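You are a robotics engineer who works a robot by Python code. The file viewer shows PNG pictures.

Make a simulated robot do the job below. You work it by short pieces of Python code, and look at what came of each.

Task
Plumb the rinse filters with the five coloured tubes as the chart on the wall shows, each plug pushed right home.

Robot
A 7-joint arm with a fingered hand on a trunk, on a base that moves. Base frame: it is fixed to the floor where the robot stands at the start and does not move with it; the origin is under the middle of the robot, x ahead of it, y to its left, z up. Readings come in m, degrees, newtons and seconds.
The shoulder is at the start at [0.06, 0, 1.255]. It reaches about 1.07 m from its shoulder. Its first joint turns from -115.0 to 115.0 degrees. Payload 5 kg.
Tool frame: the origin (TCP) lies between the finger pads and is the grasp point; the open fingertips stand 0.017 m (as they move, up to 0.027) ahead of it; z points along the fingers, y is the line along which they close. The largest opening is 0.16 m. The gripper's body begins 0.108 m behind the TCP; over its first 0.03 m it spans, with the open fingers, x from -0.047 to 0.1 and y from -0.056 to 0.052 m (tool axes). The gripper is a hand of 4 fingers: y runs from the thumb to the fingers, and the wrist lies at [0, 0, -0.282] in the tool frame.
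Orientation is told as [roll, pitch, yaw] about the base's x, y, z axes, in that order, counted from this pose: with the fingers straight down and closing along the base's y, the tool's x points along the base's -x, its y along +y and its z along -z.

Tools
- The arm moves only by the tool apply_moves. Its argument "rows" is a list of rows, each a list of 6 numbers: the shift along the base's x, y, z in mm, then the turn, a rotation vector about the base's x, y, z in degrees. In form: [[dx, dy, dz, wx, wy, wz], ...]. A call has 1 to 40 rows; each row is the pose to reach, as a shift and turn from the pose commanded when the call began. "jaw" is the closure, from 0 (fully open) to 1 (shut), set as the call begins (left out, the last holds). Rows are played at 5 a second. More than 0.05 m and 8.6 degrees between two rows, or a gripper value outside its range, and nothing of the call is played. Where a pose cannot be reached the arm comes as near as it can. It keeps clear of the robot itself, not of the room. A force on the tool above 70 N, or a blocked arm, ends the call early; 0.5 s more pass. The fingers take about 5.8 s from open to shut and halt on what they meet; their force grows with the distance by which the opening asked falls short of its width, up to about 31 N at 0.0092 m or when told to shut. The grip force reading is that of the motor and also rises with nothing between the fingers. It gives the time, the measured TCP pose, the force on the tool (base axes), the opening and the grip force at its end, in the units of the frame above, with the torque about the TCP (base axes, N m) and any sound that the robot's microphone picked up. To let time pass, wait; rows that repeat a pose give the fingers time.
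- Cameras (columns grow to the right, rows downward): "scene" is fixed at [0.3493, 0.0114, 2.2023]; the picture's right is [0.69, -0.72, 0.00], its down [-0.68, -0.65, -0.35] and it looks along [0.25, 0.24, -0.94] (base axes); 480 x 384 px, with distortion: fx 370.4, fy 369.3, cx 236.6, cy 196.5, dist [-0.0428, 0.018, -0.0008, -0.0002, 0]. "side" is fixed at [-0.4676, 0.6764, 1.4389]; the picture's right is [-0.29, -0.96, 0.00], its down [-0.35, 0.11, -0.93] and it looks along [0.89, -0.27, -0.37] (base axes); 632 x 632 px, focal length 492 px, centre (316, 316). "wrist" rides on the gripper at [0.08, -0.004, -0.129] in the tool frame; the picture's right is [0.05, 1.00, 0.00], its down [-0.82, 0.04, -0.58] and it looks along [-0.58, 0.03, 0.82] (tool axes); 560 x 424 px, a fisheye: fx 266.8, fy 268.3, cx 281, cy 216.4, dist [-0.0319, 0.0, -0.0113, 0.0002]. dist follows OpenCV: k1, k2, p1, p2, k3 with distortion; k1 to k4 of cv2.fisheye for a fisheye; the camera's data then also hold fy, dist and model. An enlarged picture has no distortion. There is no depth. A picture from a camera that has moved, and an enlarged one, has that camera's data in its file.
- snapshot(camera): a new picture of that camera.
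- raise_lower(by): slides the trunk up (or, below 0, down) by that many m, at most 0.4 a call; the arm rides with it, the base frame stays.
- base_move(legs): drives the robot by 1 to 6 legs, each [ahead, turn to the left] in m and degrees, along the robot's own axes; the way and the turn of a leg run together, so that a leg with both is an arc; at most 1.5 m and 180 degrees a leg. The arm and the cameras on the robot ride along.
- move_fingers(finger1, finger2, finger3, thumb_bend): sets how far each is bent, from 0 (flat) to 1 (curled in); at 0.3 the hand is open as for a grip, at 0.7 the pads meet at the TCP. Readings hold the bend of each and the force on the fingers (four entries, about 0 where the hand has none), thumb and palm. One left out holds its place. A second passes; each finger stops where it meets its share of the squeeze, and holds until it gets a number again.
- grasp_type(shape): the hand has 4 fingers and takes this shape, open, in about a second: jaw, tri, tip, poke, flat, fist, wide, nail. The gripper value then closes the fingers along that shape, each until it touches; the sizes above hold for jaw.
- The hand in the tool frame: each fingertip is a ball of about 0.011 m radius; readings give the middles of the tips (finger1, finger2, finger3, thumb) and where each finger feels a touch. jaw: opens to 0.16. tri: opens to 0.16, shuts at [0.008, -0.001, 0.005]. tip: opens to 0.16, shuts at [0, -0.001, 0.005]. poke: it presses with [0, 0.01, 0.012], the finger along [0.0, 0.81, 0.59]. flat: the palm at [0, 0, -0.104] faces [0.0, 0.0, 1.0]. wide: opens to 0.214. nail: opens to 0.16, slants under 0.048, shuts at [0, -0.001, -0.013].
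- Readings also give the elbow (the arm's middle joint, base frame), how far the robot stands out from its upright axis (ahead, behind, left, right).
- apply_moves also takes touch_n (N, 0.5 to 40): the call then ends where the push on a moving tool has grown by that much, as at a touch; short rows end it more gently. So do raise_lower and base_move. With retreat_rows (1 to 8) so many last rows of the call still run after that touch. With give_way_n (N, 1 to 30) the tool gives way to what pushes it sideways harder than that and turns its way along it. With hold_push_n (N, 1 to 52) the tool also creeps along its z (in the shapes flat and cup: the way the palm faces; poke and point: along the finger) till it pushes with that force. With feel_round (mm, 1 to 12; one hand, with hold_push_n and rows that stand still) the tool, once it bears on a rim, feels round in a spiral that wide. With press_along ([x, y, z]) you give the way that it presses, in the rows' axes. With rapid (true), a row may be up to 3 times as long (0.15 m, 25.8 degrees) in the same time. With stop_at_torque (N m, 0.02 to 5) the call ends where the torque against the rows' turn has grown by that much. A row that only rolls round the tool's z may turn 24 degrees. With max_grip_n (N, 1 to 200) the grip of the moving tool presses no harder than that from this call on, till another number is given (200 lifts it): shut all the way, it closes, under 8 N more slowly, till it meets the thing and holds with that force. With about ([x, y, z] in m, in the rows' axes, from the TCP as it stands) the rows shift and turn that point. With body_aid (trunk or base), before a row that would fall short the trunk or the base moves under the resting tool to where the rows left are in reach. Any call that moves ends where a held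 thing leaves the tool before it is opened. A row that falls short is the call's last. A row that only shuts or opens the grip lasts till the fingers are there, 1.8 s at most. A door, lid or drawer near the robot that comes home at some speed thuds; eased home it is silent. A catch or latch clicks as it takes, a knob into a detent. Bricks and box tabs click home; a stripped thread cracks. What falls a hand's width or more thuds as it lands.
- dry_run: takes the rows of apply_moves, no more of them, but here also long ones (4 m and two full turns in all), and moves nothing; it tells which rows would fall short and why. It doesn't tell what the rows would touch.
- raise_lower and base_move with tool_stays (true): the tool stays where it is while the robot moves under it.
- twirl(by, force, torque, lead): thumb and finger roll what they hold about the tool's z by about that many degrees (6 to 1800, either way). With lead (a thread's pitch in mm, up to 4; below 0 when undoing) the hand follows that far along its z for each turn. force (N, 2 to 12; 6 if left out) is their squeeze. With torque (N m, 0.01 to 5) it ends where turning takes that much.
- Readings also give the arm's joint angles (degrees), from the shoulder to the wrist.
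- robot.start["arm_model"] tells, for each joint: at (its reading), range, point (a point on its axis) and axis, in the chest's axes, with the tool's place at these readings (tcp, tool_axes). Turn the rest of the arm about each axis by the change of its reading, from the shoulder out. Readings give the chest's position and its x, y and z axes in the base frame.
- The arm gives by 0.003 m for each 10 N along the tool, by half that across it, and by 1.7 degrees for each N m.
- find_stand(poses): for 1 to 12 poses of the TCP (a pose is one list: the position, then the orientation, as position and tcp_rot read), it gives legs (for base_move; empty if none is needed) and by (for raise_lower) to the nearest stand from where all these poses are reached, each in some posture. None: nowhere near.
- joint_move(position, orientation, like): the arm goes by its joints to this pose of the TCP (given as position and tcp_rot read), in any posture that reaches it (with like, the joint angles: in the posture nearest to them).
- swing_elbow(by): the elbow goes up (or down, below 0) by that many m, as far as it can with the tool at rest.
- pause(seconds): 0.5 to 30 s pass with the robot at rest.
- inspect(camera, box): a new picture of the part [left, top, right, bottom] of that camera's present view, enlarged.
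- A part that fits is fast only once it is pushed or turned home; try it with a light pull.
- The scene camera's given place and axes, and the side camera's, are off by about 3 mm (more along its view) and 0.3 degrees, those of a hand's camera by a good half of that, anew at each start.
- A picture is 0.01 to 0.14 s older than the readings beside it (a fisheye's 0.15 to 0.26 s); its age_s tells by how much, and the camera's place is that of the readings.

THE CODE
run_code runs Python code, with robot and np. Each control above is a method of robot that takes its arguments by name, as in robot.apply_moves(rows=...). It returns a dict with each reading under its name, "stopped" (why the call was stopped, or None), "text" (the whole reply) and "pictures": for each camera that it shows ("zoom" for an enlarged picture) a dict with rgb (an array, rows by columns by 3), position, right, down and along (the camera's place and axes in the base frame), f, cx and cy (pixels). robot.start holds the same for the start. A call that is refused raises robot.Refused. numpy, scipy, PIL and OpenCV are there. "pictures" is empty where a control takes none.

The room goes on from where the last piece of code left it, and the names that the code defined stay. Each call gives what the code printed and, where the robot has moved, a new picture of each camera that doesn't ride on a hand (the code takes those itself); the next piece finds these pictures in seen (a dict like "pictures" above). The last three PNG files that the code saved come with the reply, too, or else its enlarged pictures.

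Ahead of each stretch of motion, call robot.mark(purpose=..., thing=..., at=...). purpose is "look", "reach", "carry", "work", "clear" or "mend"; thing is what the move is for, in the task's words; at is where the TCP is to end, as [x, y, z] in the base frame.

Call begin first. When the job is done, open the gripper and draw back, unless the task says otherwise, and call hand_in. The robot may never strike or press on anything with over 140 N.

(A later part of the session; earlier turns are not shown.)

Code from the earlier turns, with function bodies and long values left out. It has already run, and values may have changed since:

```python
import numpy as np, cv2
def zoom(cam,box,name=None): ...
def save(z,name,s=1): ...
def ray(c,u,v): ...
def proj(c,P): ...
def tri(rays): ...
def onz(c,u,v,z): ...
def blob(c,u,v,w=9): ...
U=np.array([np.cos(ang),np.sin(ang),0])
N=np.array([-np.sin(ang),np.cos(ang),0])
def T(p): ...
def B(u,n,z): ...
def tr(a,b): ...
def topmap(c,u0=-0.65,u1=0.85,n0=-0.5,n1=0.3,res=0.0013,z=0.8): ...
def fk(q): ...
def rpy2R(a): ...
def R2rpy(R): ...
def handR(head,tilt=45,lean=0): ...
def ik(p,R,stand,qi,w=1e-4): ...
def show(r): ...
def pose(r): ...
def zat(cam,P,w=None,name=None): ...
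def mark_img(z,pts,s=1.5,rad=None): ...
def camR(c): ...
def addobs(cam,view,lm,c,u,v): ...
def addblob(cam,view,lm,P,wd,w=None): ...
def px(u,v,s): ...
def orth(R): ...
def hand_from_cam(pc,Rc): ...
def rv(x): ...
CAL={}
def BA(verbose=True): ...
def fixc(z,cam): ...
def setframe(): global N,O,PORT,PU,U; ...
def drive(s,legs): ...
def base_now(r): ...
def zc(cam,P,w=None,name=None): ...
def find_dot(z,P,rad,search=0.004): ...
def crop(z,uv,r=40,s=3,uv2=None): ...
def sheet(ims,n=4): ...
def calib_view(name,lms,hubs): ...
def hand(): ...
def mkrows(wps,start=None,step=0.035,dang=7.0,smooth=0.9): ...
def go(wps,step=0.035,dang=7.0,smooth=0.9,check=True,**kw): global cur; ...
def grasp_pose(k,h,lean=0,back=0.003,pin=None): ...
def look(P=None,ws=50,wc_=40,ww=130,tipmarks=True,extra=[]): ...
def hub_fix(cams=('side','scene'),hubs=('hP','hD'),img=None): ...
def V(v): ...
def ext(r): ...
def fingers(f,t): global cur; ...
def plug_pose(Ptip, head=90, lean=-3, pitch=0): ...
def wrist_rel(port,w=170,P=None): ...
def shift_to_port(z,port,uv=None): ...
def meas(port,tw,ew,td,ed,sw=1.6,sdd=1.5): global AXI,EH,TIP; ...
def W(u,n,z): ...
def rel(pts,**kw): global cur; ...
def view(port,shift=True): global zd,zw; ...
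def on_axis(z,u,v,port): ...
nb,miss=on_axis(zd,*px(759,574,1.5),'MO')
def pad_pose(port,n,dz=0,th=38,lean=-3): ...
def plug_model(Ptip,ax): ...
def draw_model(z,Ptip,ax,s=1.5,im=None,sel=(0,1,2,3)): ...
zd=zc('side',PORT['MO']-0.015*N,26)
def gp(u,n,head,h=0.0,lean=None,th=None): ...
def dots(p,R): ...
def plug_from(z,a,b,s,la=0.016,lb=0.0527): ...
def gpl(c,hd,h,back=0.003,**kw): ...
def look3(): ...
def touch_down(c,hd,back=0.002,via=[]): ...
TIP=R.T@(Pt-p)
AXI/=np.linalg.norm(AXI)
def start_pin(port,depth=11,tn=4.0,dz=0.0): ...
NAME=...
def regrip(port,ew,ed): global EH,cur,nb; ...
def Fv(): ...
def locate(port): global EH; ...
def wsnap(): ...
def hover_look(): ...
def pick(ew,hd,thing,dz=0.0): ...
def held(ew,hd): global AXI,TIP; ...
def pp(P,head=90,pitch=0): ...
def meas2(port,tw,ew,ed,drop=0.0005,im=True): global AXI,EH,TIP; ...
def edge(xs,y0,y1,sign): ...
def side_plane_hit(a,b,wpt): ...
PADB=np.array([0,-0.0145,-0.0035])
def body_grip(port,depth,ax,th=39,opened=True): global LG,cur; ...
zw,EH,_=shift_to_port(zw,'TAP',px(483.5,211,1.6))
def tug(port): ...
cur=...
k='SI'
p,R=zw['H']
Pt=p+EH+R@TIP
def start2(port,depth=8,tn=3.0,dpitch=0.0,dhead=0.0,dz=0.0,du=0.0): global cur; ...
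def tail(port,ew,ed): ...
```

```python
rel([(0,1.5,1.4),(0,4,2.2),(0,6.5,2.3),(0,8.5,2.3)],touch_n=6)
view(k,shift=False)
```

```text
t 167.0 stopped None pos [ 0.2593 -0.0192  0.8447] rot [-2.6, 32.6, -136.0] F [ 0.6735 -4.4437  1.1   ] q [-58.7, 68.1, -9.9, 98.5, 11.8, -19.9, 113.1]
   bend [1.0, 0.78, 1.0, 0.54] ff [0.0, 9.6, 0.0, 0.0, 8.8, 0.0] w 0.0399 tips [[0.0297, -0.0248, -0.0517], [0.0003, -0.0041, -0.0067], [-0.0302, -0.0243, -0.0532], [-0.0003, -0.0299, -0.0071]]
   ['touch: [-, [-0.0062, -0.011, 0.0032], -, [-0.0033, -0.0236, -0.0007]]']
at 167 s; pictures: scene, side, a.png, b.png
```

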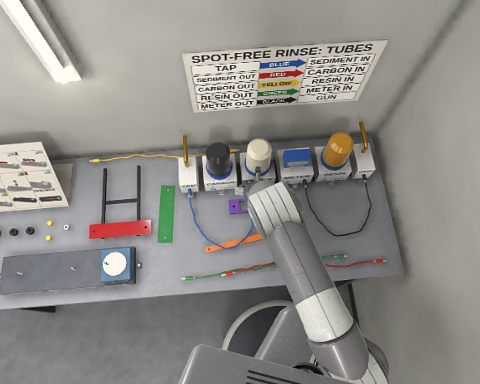

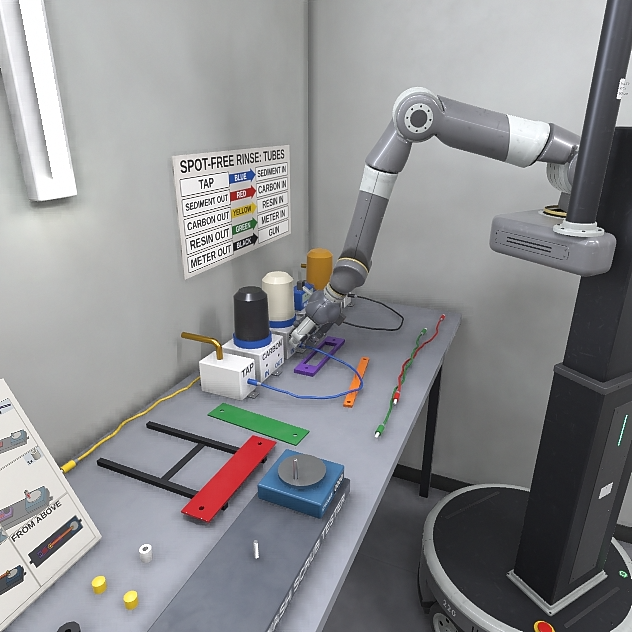

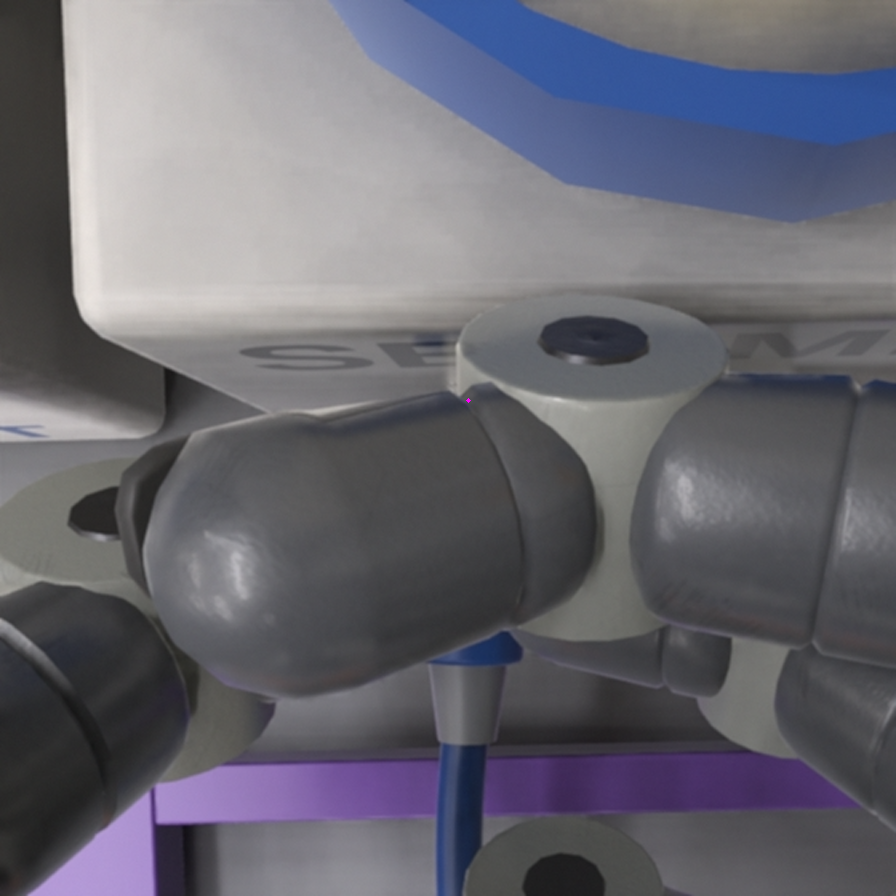

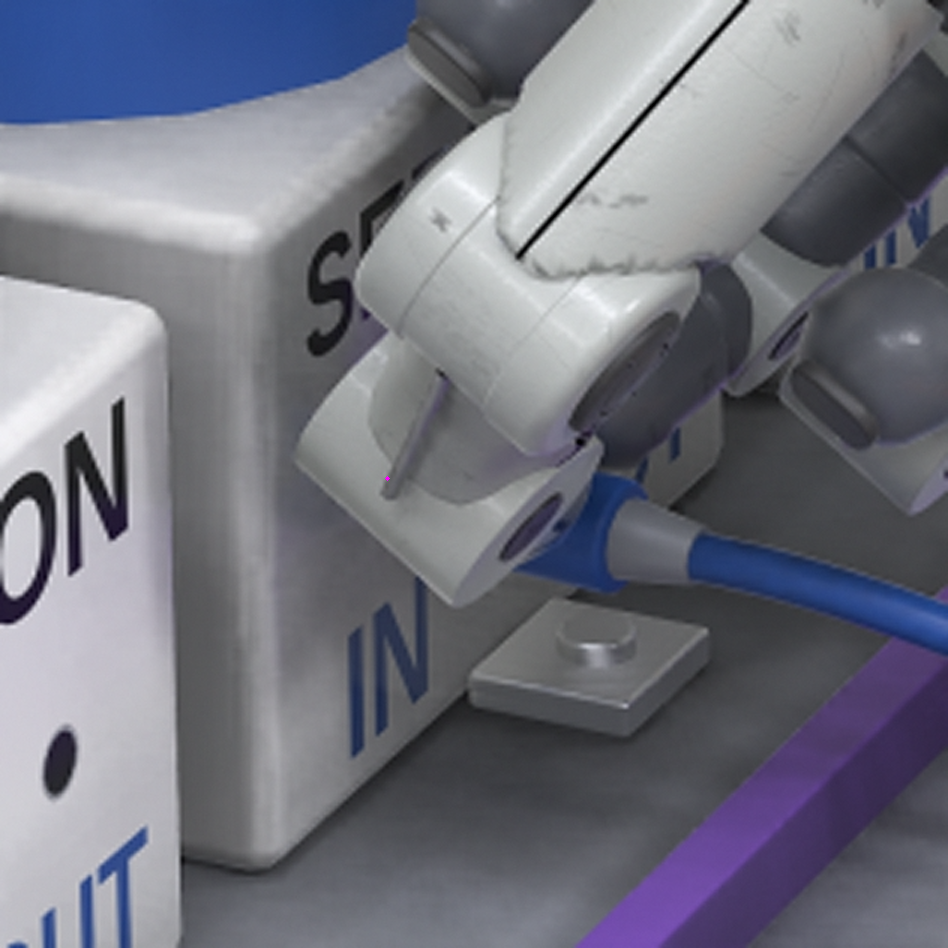

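```python
tail(k,(463,742),(697,558))
```

```text
side only: depth 10.762330783315804 sag -2.6281506009645517 pitch 3.6540392431575395
tri [ -2.711  -42.6487  -1.1488] 0.0001952511684522264 in hand [-0.0257 -0.0175 -0.0073] was [-0.0233 -0.0148 -0.0083]
at 167 s; pictures: none, as the robot has not moved
```

```python
fingers(0.715,0.49)
view(k,shift=False)
```

```text
t 168.3 stopped None pos [ 0.2535 -0.0164  0.8459] rot [-3.0, 32.8, -135.7] F [-9.4914  0.1141  0.7   ] q [-58.8, 68.1, -9.7, 98.1, 11.7, -19.9, 113.1]
   bend [1.0, 0.71, 1.0, 0.44] ff [0.0, 0.1, 0.1, 0.1, 8.5, 0.0] w 0.0475 tips [[0.0297, -0.0248, -0.0517], [0.0002, 0.0078, 0.004], [-0.0302, -0.0243, -0.0532], [-0.0005, -0.0451, -0.0004]]
   ['mean force: [-2.6, 1.07, 0.32]', 'touch: [-, -, -, [0.0078, -0.0419, 0.0133]]']
   gf 3.9
at 168 s; pictures: scene, side, a.png, b.png
```

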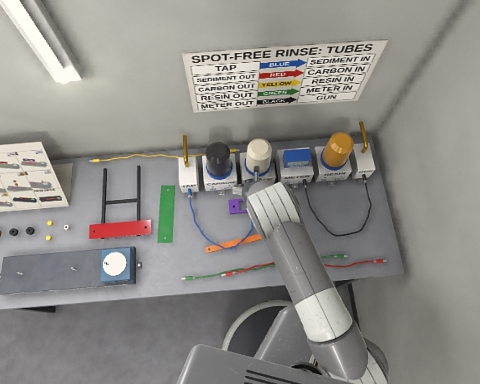

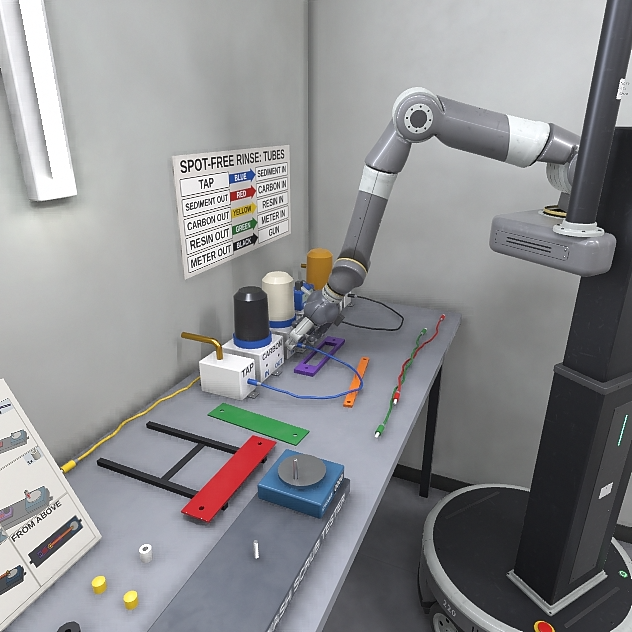

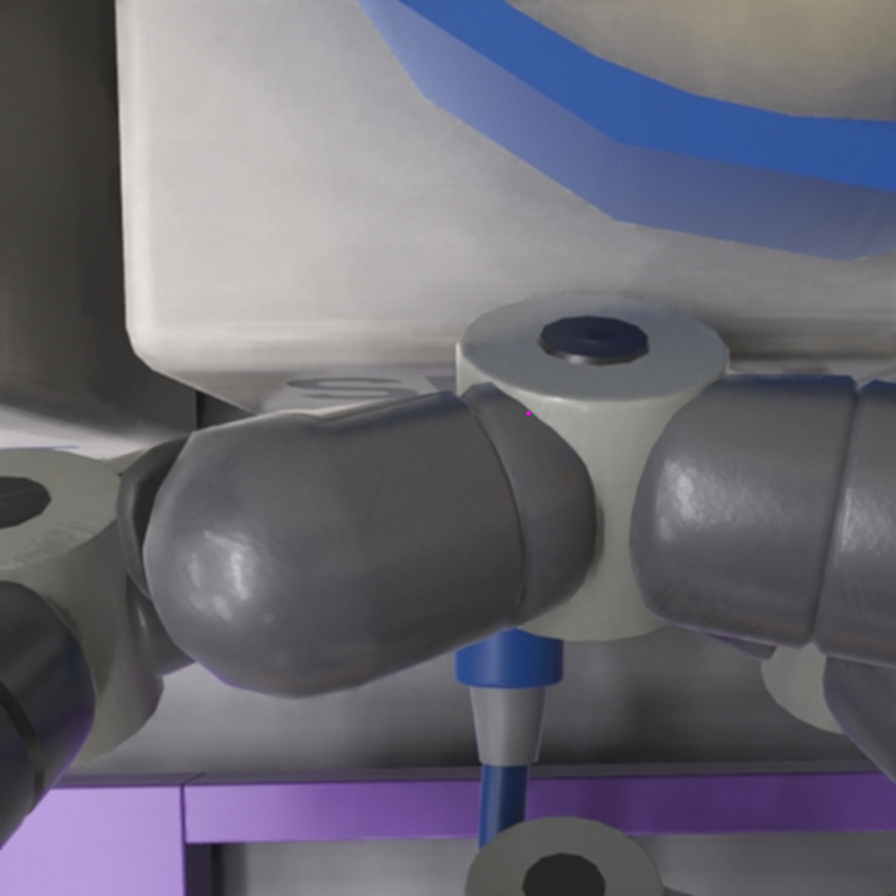

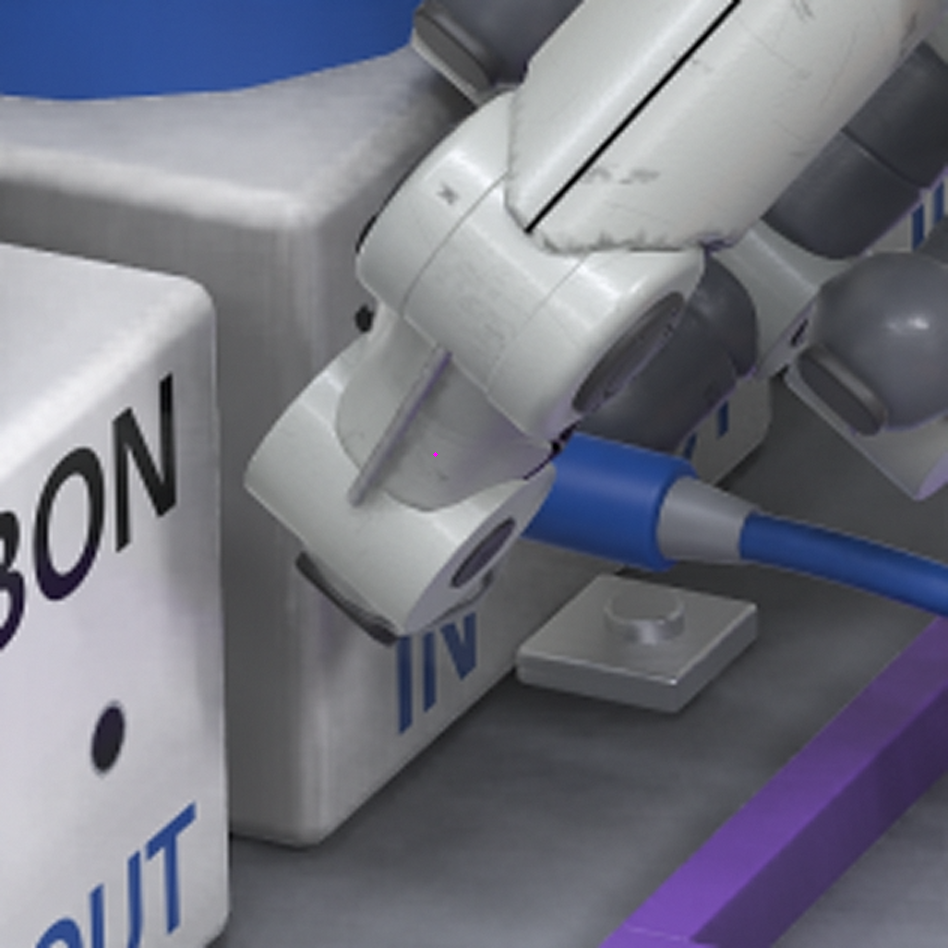

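```python
Pe=tail(k,(506,762),(748,537))
p,R=zw['H'];print(T(p))
st=(p-W(*Fv())*0.0005,R)
depth=0.0098;ax=W(0.04,1,0.03);ax/=np.linalg.norm(ax)
Pg=PORT[k]-ax*(0.0375-depth);Rg=handR(90,39,0);pg=Pg-Rg@PADB-EH
print(T(st[0]),T(pg))
cur=robot.apply_moves(rows=mkrows([(st[0]-0.005*N,R),(pg,Rg)],st,step=0.009,dang=4,smooth=0.5));show(cur);ext(cur)
view(k,shift=False)
```

```text
side only: depth 10.349331852799345 sag -2.9465190552043774 pitch 4.056699418087134
tri [ -4.4258 -43.5352  -0.6583] 8.959003138261144e-05 in hand [-0.0268 -0.0117 -0.0098] was [-0.0233 -0.0148 -0.0083]
[ 0.2522 -0.0169  0.8443]
[ 0.2569 -0.017   0.844 ] [ 0.2564 -0.026   0.8356]
t 169.5 stopped None pos [ 0.2576 -0.0256  0.8379] rot [-0.3, 38.8, -131.3] F [-3.1384  0.7215  1.6   ] q [-61.9, 70.5, -11.8, 101.4, 16.9, -32.1, 114.2]
   bend [1.0, 0.71, 1.0, 0.57] ff [0.0, 0.0, 0.2, 0.0, 3.5, 0.0] w 0.0418 tips [[0.0297, -0.0248, -0.0517], [0.0002, 0.0078, 0.004], [-0.0302, -0.0243, -0.0532], [0.0007, -0.0287, -0.005]]
   ['touch: [-, -, -, [-0.0014, -0.0187, -0.0023]]']
at 170 s; pictures: scene, side, a.png, b.png
```

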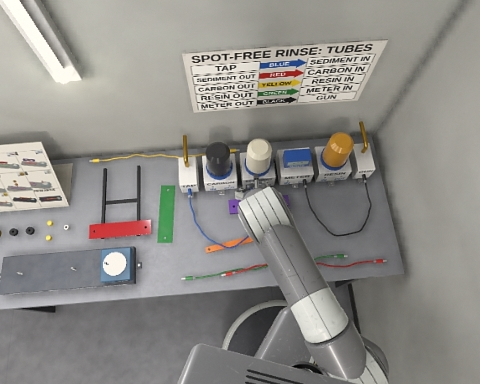

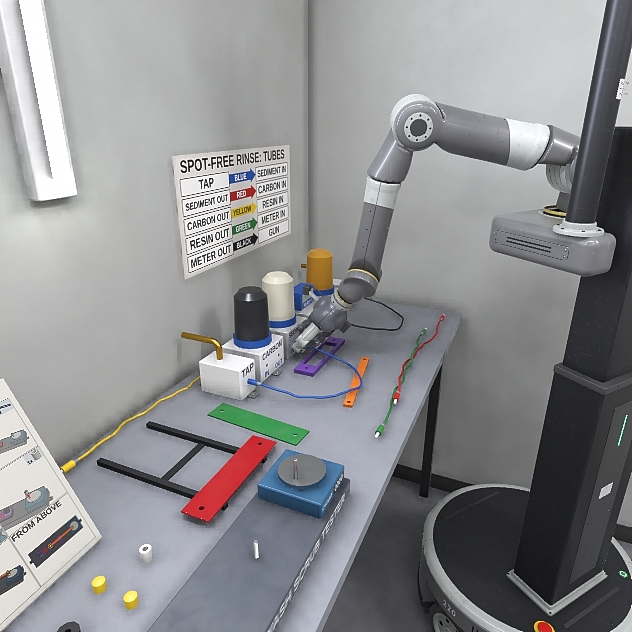

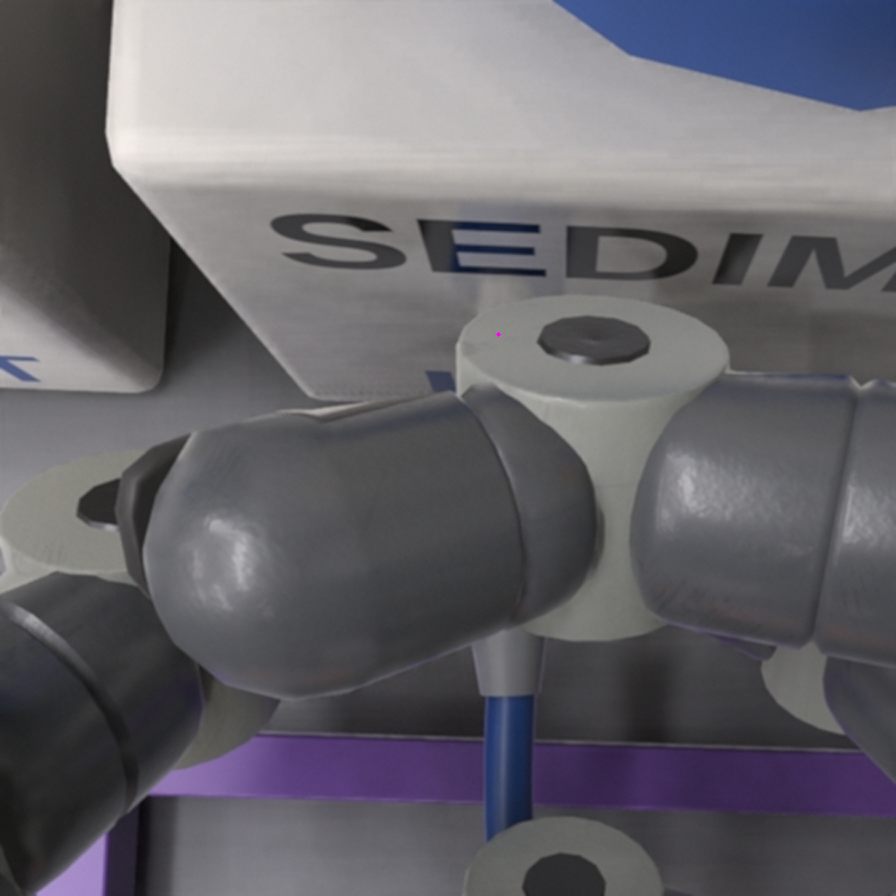

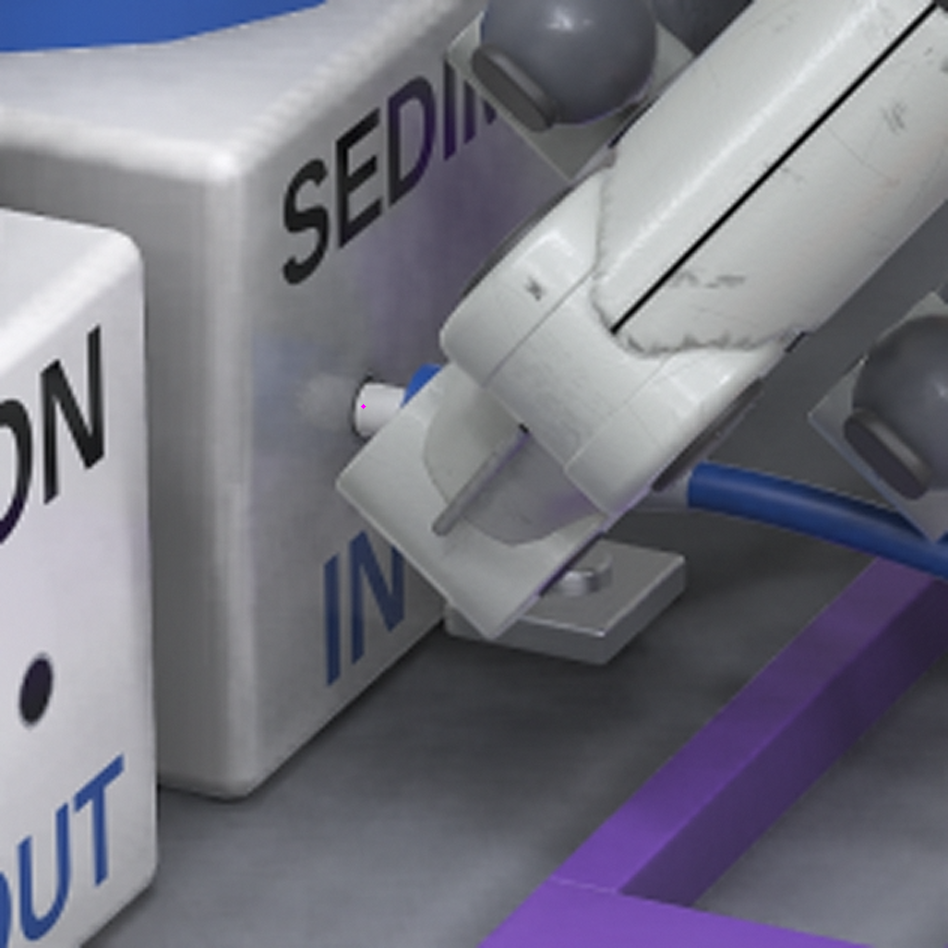

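```python
fingers(0.78,0.585)
view(k,shift=False)
```

```text
t 170.6 stopped None pos [ 0.2558 -0.0241  0.8372] rot [-0.2, 38.8, -131.3] F [-4.0745  3.4826  0.2   ] q [-62.0, 70.6, -11.9, 101.2, 17.1, -31.9, 114.1]
   bend [1.0, 0.73, 1.0, 0.44] ff [0.0, 6.4, 0.0, 0.1, 10.8, 0.0] w 0.0408 tips [[0.0297, -0.0248, -0.0517], [-0.0004, 0.0026, 0.0011], [-0.0302, -0.0243, -0.0532], [0.0004, -0.0281, -0.0054]]
   ['mean force: [-2.39, 4.81, 0.5]', 'touch: [-, [0.0002, -0.0052, 0.0], -, [-0.0005, -0.0188, -0.0037]]']
   gf 8.0
at 171 s; pictures: scene, side, a.png, b.png
```

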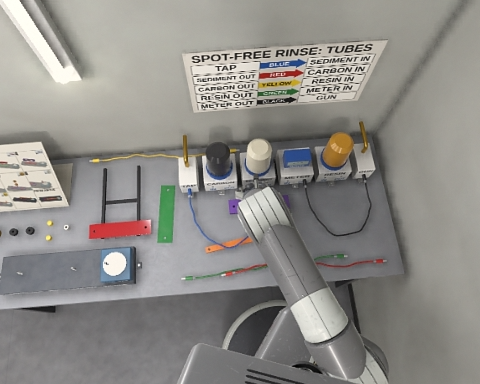

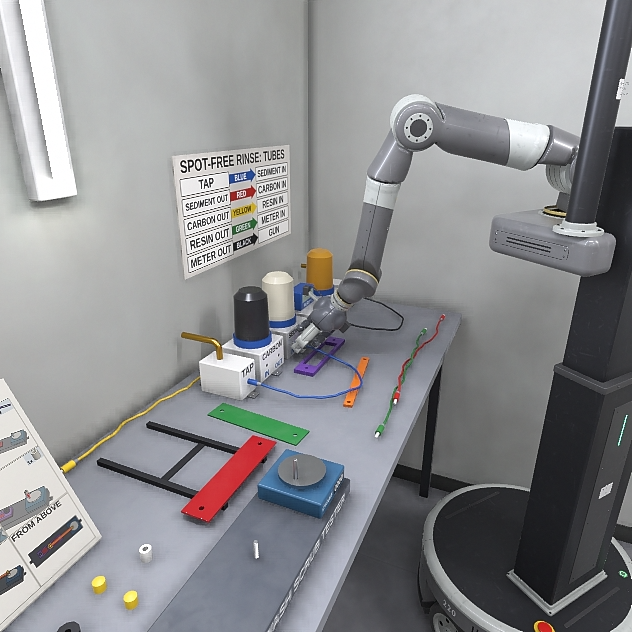

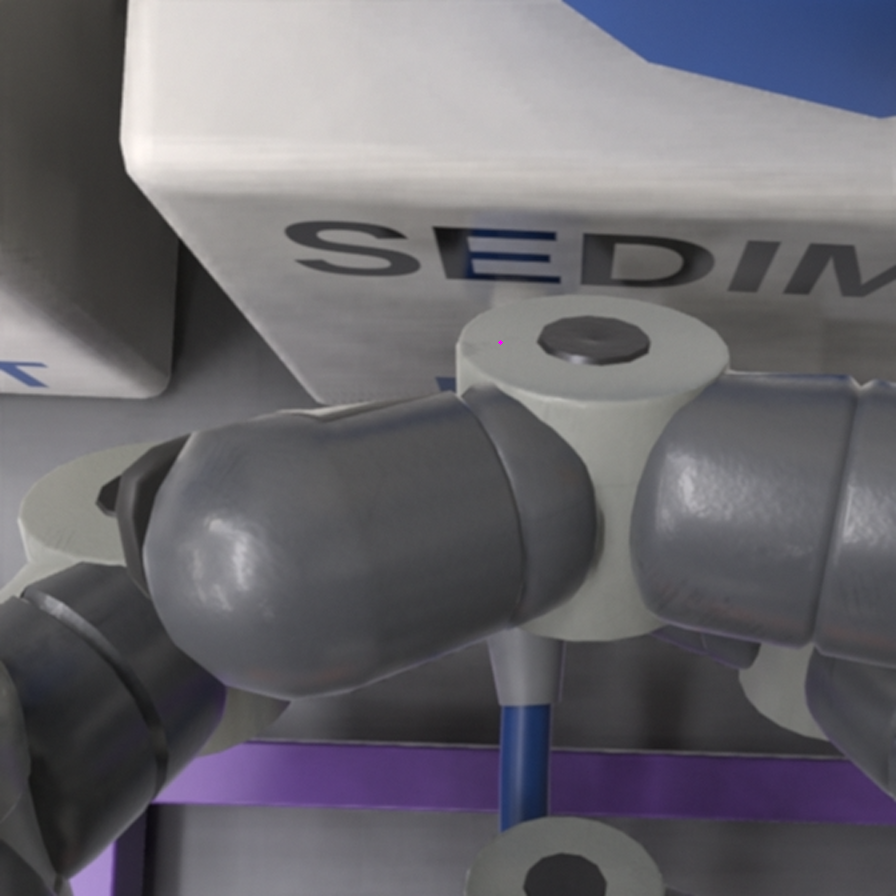

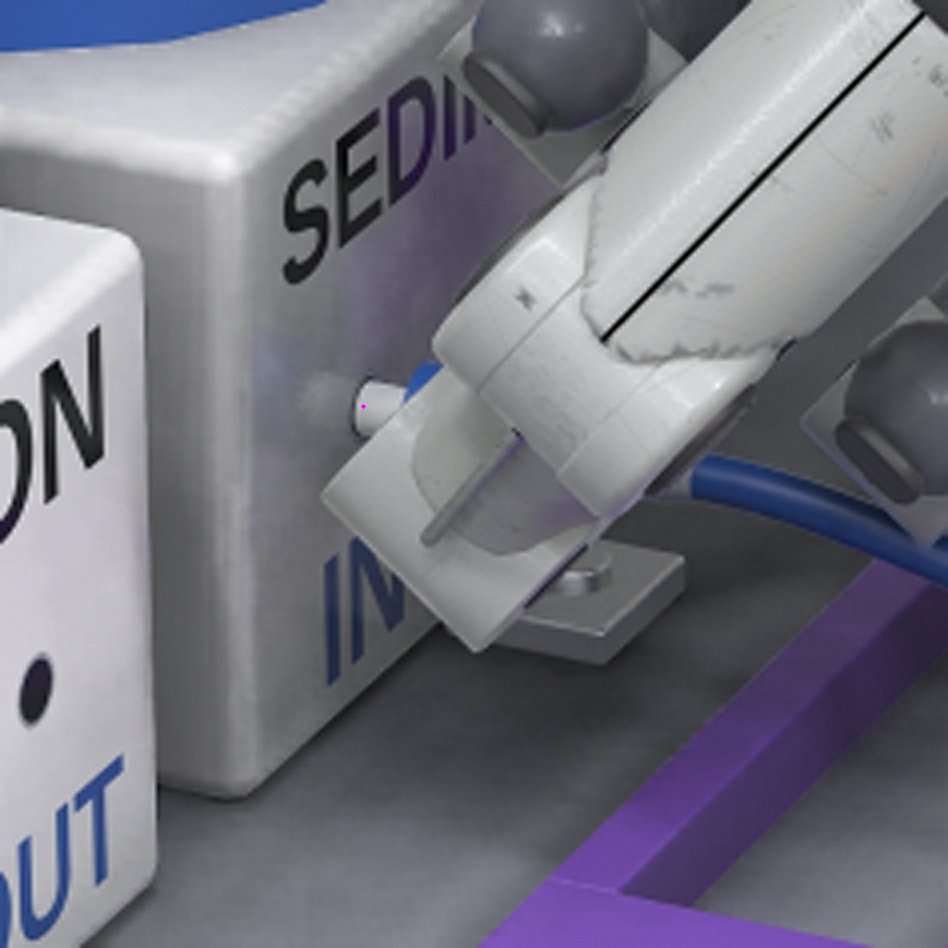

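```python
tail(k,(526,703),(700,477))
rel([(-2,1.5,-0.2),(-3,4,-0.4),(-3,7.5,-0.4),(-3,11,-0.4),(-3,14.5,-0.4),(-3,17.5,-0.4),(-3,20,-0.4)],touch_n=33)
view(k,shift=False)
```

```text
side only: depth 7.2819386986647885 sag -0.7548036397979629 pitch 0.9671509785155673
tri [  3.989  -42.7091  -2.8624] 0.00011960646109486961 in hand [-0.0153 -0.0092 -0.0121] was [-0.0233 -0.0148 -0.0083]
t 172.5 stopped None pos [ 0.2539 -0.0147  0.8349] rot [0.0, 38.3, -130.7] F [ -4.5093 -15.4145   0.1   ] q [-61.5, 71.4, -11.8, 98.7, 16.1, -29.3, 112.9]
   bend [1.0, 0.73, 1.0, 0.57] ff [0.0, 7.6, 0.0, 0.0, 12.9, 0.1] w 0.0394 tips [[0.0297, -0.0248, -0.0517], [0.0, 0.0039, 0.001], [-0.0296, -0.0263, -0.0536], [-0.0001, -0.0269, -0.0085]]
   ['touch: [-, [0.0011, -0.0047, -0.0015], -, [0.0002, -0.0171, -0.0063]]']
at 173 s; pictures: scene, side, a.png, b.png
```

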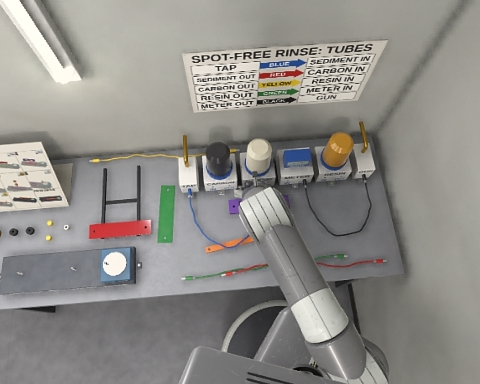

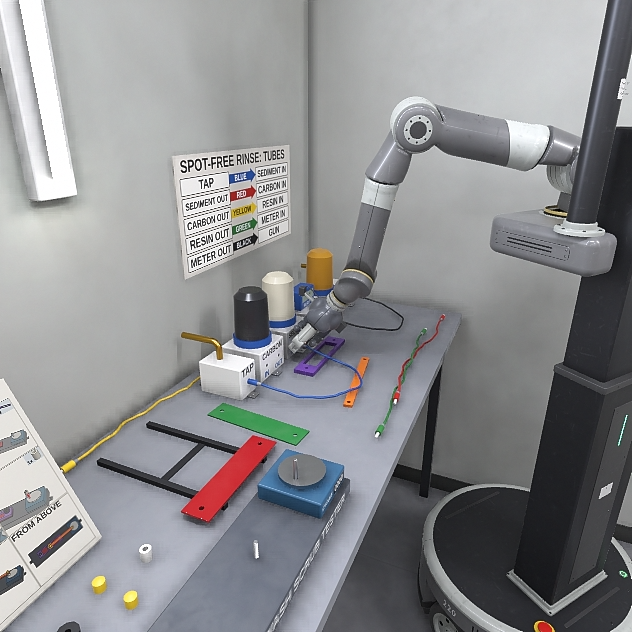

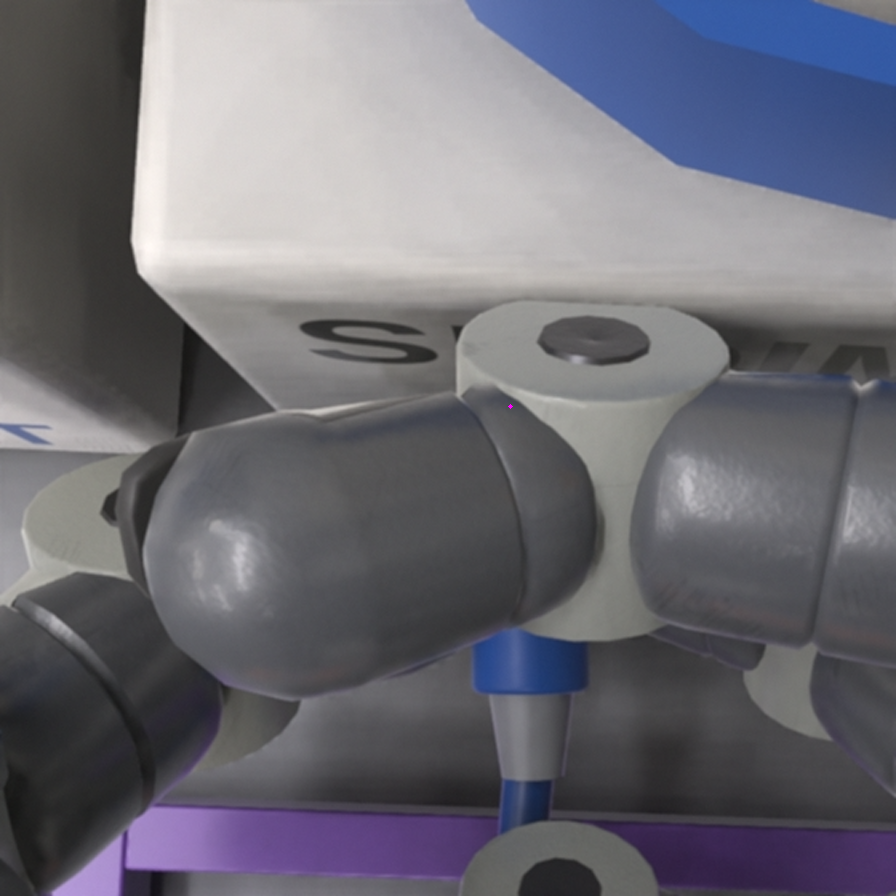

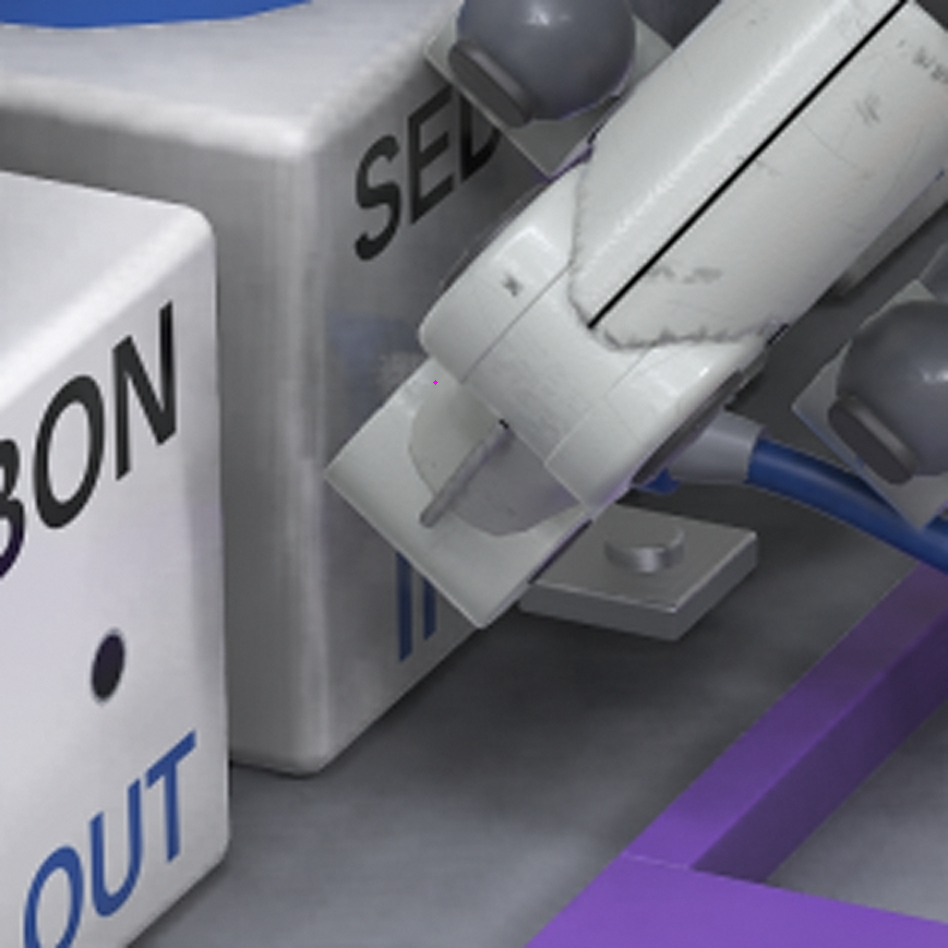

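```python
rel([(0,-3,0),(0,-6,0),(0,-8.5,0)])
fingers(0.71,0.535)
view(k,shift=False)
```

```text
t 173.5 stopped None pos [ 0.2542 -0.0159  0.8349] rot [0.1, 38.7, -131.0] F [-5.3913 -2.0234  1.5   ] q [-61.8, 71.2, -11.8, 99.3, 17.0, -30.3, 113.0]
   bend [1.0, 0.73, 1.0, 0.58] ff [0.1, 7.5, 0.0, 0.0, 12.7, 0.1] w 0.04 tips [[0.0297, -0.0248, -0.0517], [0.0, 0.0039, 0.001], [-0.0296, -0.0263, -0.0536], [0.0007, -0.0271, -0.0065]]
   ['touch: [-, [0.001, -0.0038, -0.0013], -, [0.0007, -0.0169, -0.0065]]']
t 174.8 stopped None pos [ 0.256  -0.0156  0.8346] rot [0.1, 38.6, -131.4] F [-1.7744 -2.9919  0.2   ] q [-61.7, 71.2, -11.8, 99.4, 17.1, -30.2, 113.0]
   bend [1.0, 0.7, 1.0, 0.44] ff [0.0, 2.9, 0.0, 0.0, 0.0, 0.0] w 0.0443 tips [[0.0297, -0.0248, -0.0517], [0.0003, 0.0101, 0.0055], [-0.0303, -0.0256, -0.0534], [-0.0003, -0.0359, -0.0024]]
   ['mean force: [-3.7, -1.04, 1.31]', 'touch: [-, [0.0057, 0.0074, 0.0161], -, -]']
   gf 1.4
at 175 s; pictures: scene, side, a.png, b.png
```

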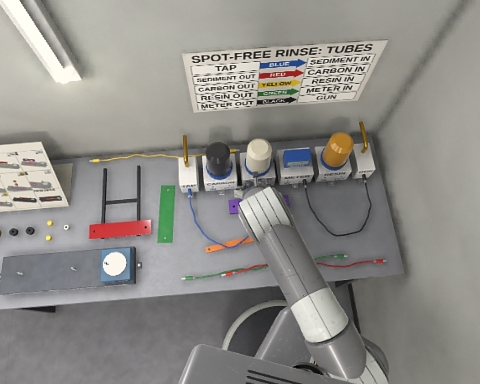

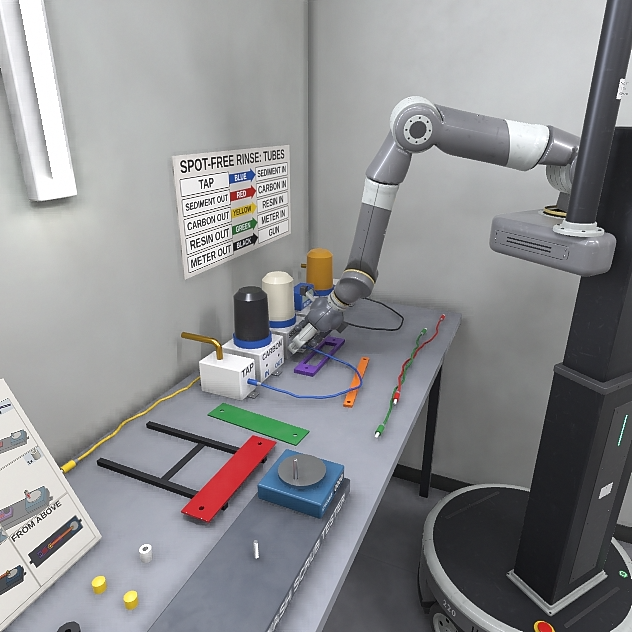

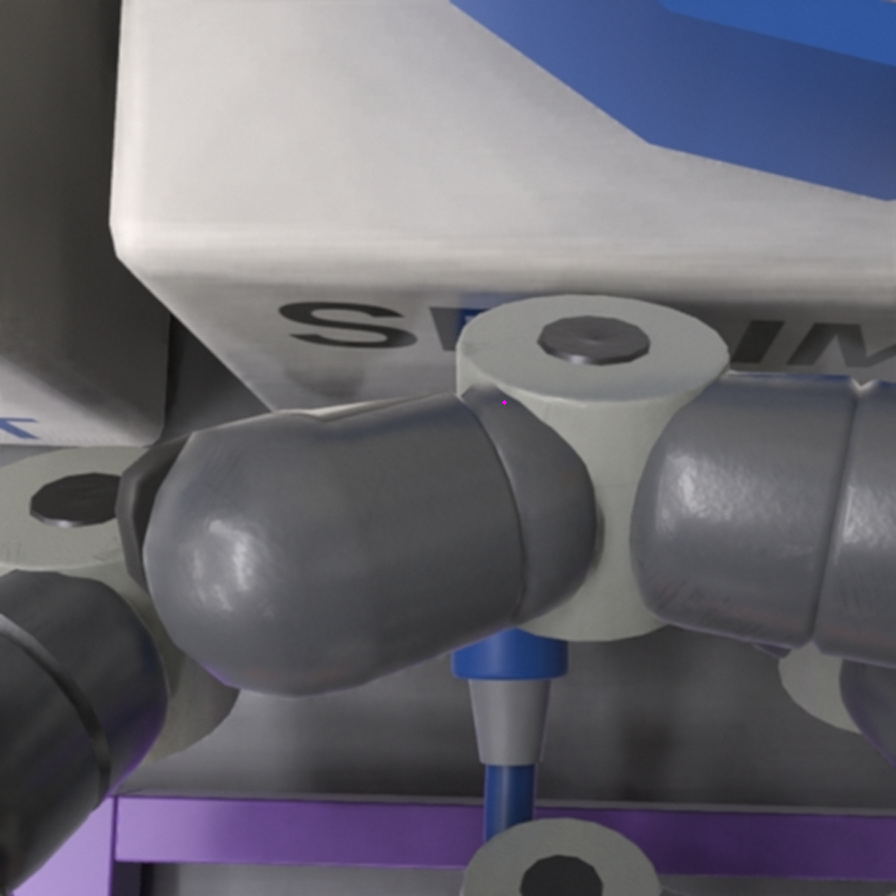

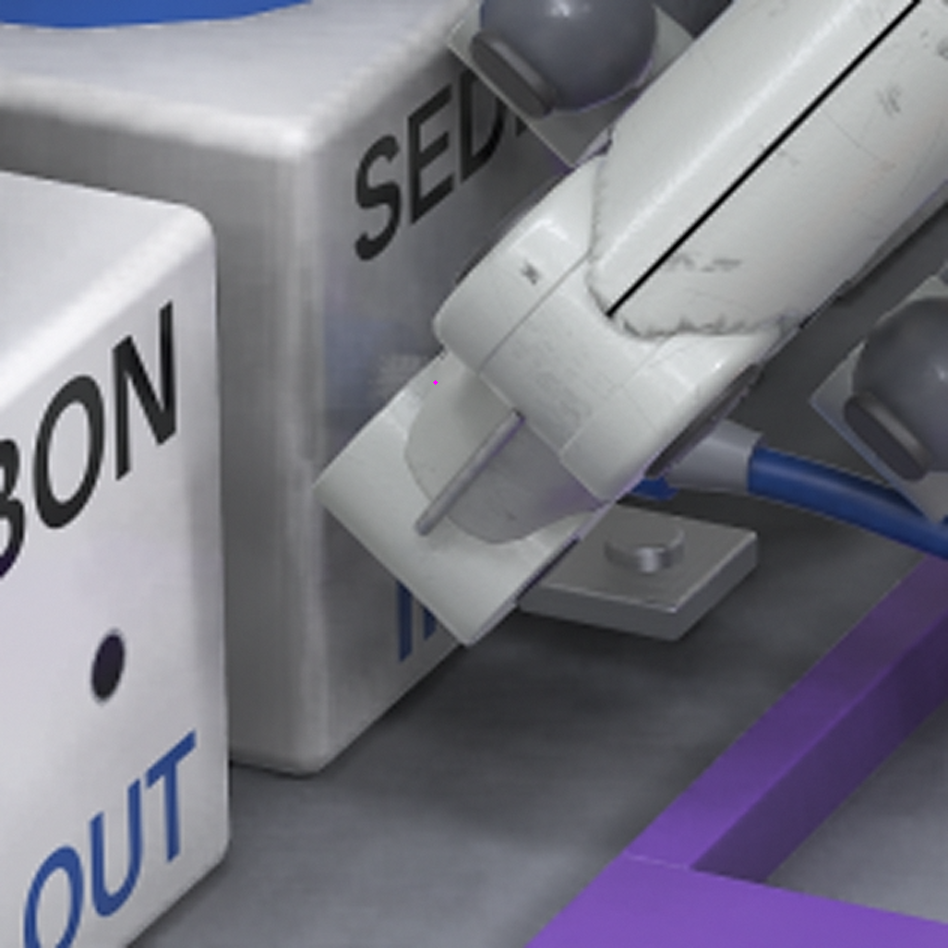

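```python
Pe=tail(k,(510,762),(757,472))
def boot_grip(port,ew,ed,th=37,lean=0,go_=True,f=(0.79,0.595),ahead=0.0075):
    global EH,nb,cur
    o,d=ray(zd,*px(*ed,1.5));t=((PORT[port]-o)@U)/(d@U);Pe=o+t*d;nb=(Pe-PORT[port])@N;sag=Pe[2]-PORT[port][2]
    p,R=zw['H'];z=dict(zw);z['position']=p+R@CAL['m'][0]
    e=Pe-onz(z,*px(*ew,1.6),Pe[2]);print('depth',(nb+0.052)*1e3,'sag',sag*1e3,'hand err',V(e)*1e3,'old',V(EH)*1e3)
    if not go_: return
    EH=W(V(e)[0],V(e)[1],0)
    st=(p-W(*Fv())*0.0005,R)
    q=pad_pose(port,nb+ahead,np.clip(sag*0.6,-0.003,0.001),th=th,lean=lean)
    cur=robot.apply_moves(rows=mkrows([q],st,step=0.009,dang=4));show(cur);ext(cur)
    fingers(*f)
boot_grip(k,(510,762),(757,472))
view(k,shift=False)
```

```text
side only: depth 9.120146211812347 sag -3.638082897630901 pitch 4.8670336479414
tri [  1.3484 -41.9948  -4.3683] 8.682180947112473e-05 in hand [-0.0204 -0.0108 -0.0169] was [-0.0233 -0.0148 -0.0083]
depth 9.274759055959473 sag -3.638082897630901 hand err [-2.0653 -0.434   0.    ] old [-0.7213  0.4286  0.2192]
t 176.1 stopped None pos [ 0.2576 -0.0319  0.8362] rot [-0.1, 37.2, -131.0] F [ 0.2821 -0.0202 -0.5   ] q [-61.5, 69.9, -11.4, 101.9, 15.8, -30.3, 113.5]
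   bend [1.0, 0.71, 1.0, 0.45] ff [0.0, 0.1, 0.0, 0.1, 0.1, 0.1] w 0.0435 tips [[0.0297, -0.0248, -0.0517], [-0.0003, 0.0084, 0.005], [-0.0297, -0.0246, -0.0528], [-0.0002, -0.0351, -0.0032]]
t 177.2 stopped None pos [ 0.2542 -0.0318  0.8371] rot [-0.1, 37.2, -130.6] F [-4.7359 -0.7943  0.3   ] q [-61.6, 69.9, -11.3, 101.8, 15.7, -30.3, 113.4]
   bend [1.0, 0.73, 1.0, 0.6] ff [0.1, 10.3, 0.0, 0.0, 15.9, 0.0] w 0.0426 tips [[0.0297, -0.0248, -0.0517], [-0.0004, 0.0048, 0.0016], [-0.0297, -0.0246, -0.0528], [0.0, -0.0262, -0.004]]
   ['mean force: [-1.86, 1.52, -0.12]', 'touch: [-, [0.002, -0.0025, 0.001], -, [0.001, -0.0158, -0.0017]]']
   gf 13.5
at 177 s; pictures: scene, side, a.png, b.png
```

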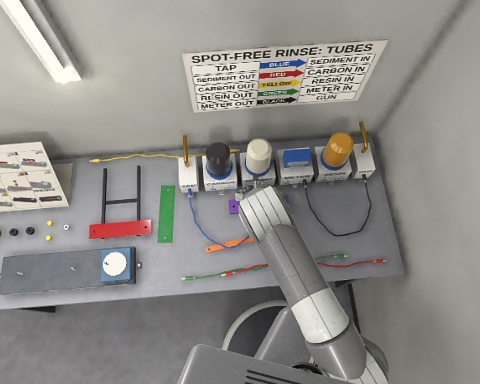

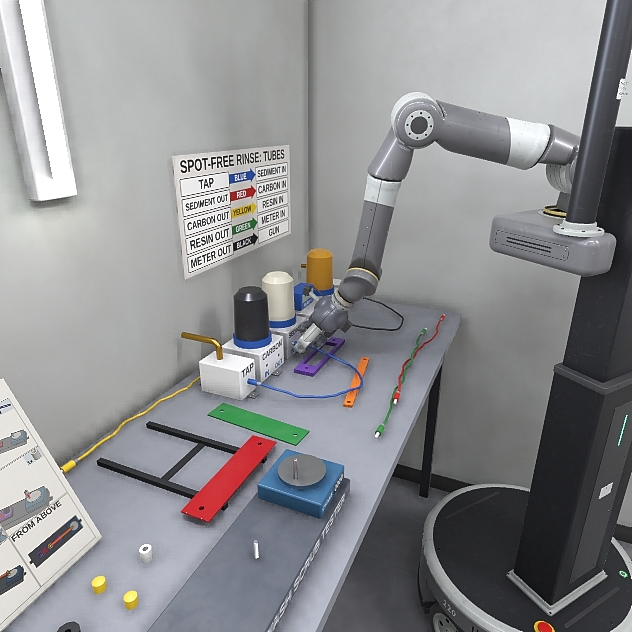

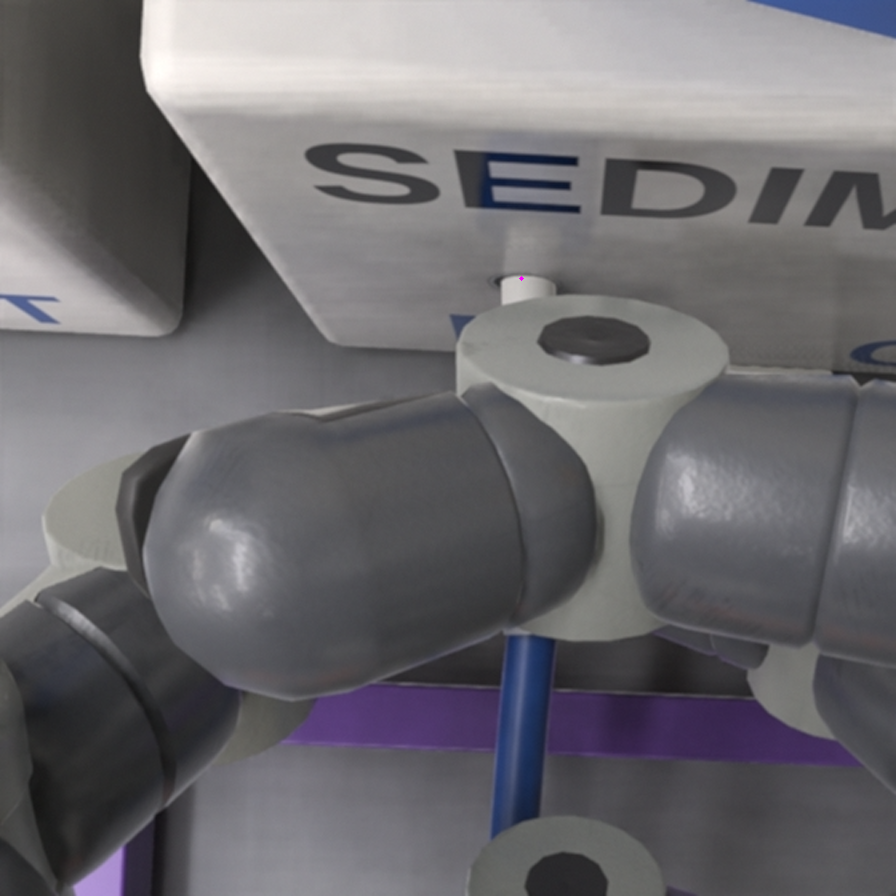

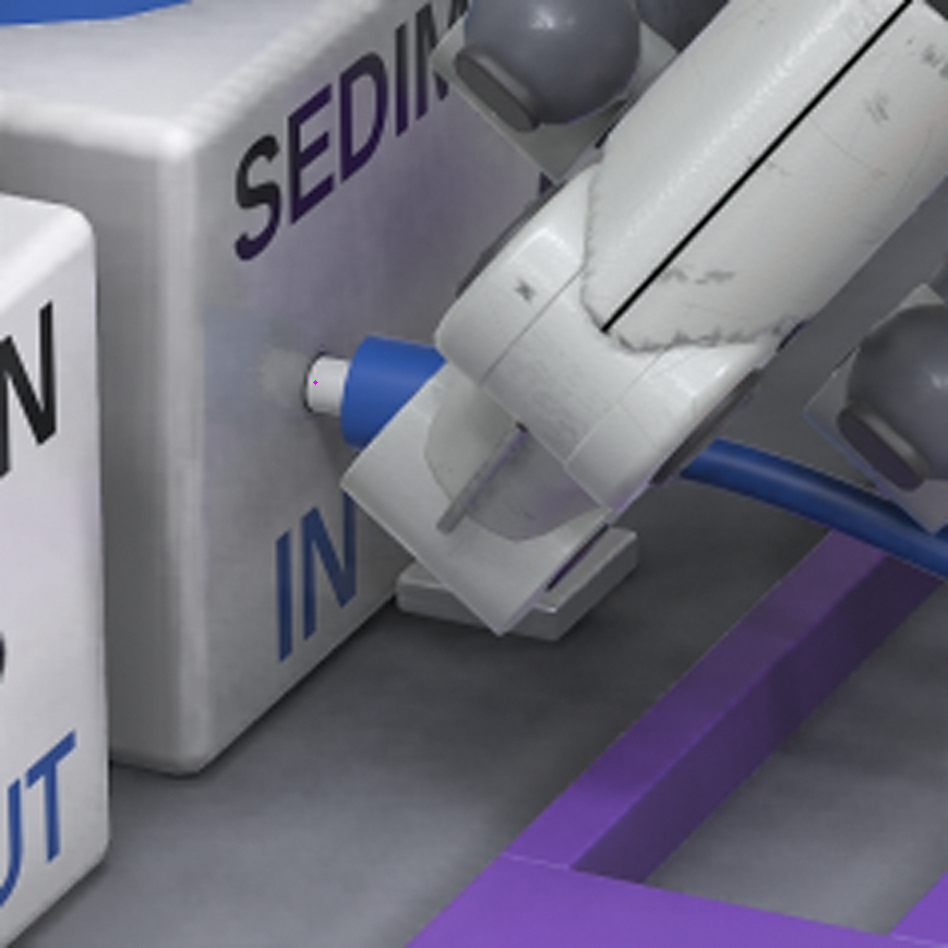

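```python
rel([(-2.5,1,0.3),(-3.5,4,0.6),(-3.5,8,0.8),(-3.5,12,0.8),(-3.5,16,0.8),(-3.5,19,0.8)],touch_n=33)
view(k,shift=False)
```

```text
t 178.8 stopped None pos [ 0.2503 -0.0191  0.8346] rot [0.0, 36.7, -130.5] F [ -6.1756 -11.9629  -0.2   ] q [-61.2, 70.6, -11.2, 98.9, 14.9, -27.4, 112.2]
   bend [1.0, 0.72, 1.0, 0.6] ff [0.0, 10.5, 0.0, 0.1, 17.0, 0.0] w 0.041 tips [[0.0297, -0.0248, -0.0517], [0.0004, 0.0062, 0.0028], [-0.0297, -0.0246, -0.0528], [0.0004, -0.023, -0.0043]]
   ['touch: [-, [0.0008, -0.0007, 0.0007], -, [0.0002, -0.0138, -0.0054]]']
at 179 s; pictures: scene, side, a.png, b.png
```

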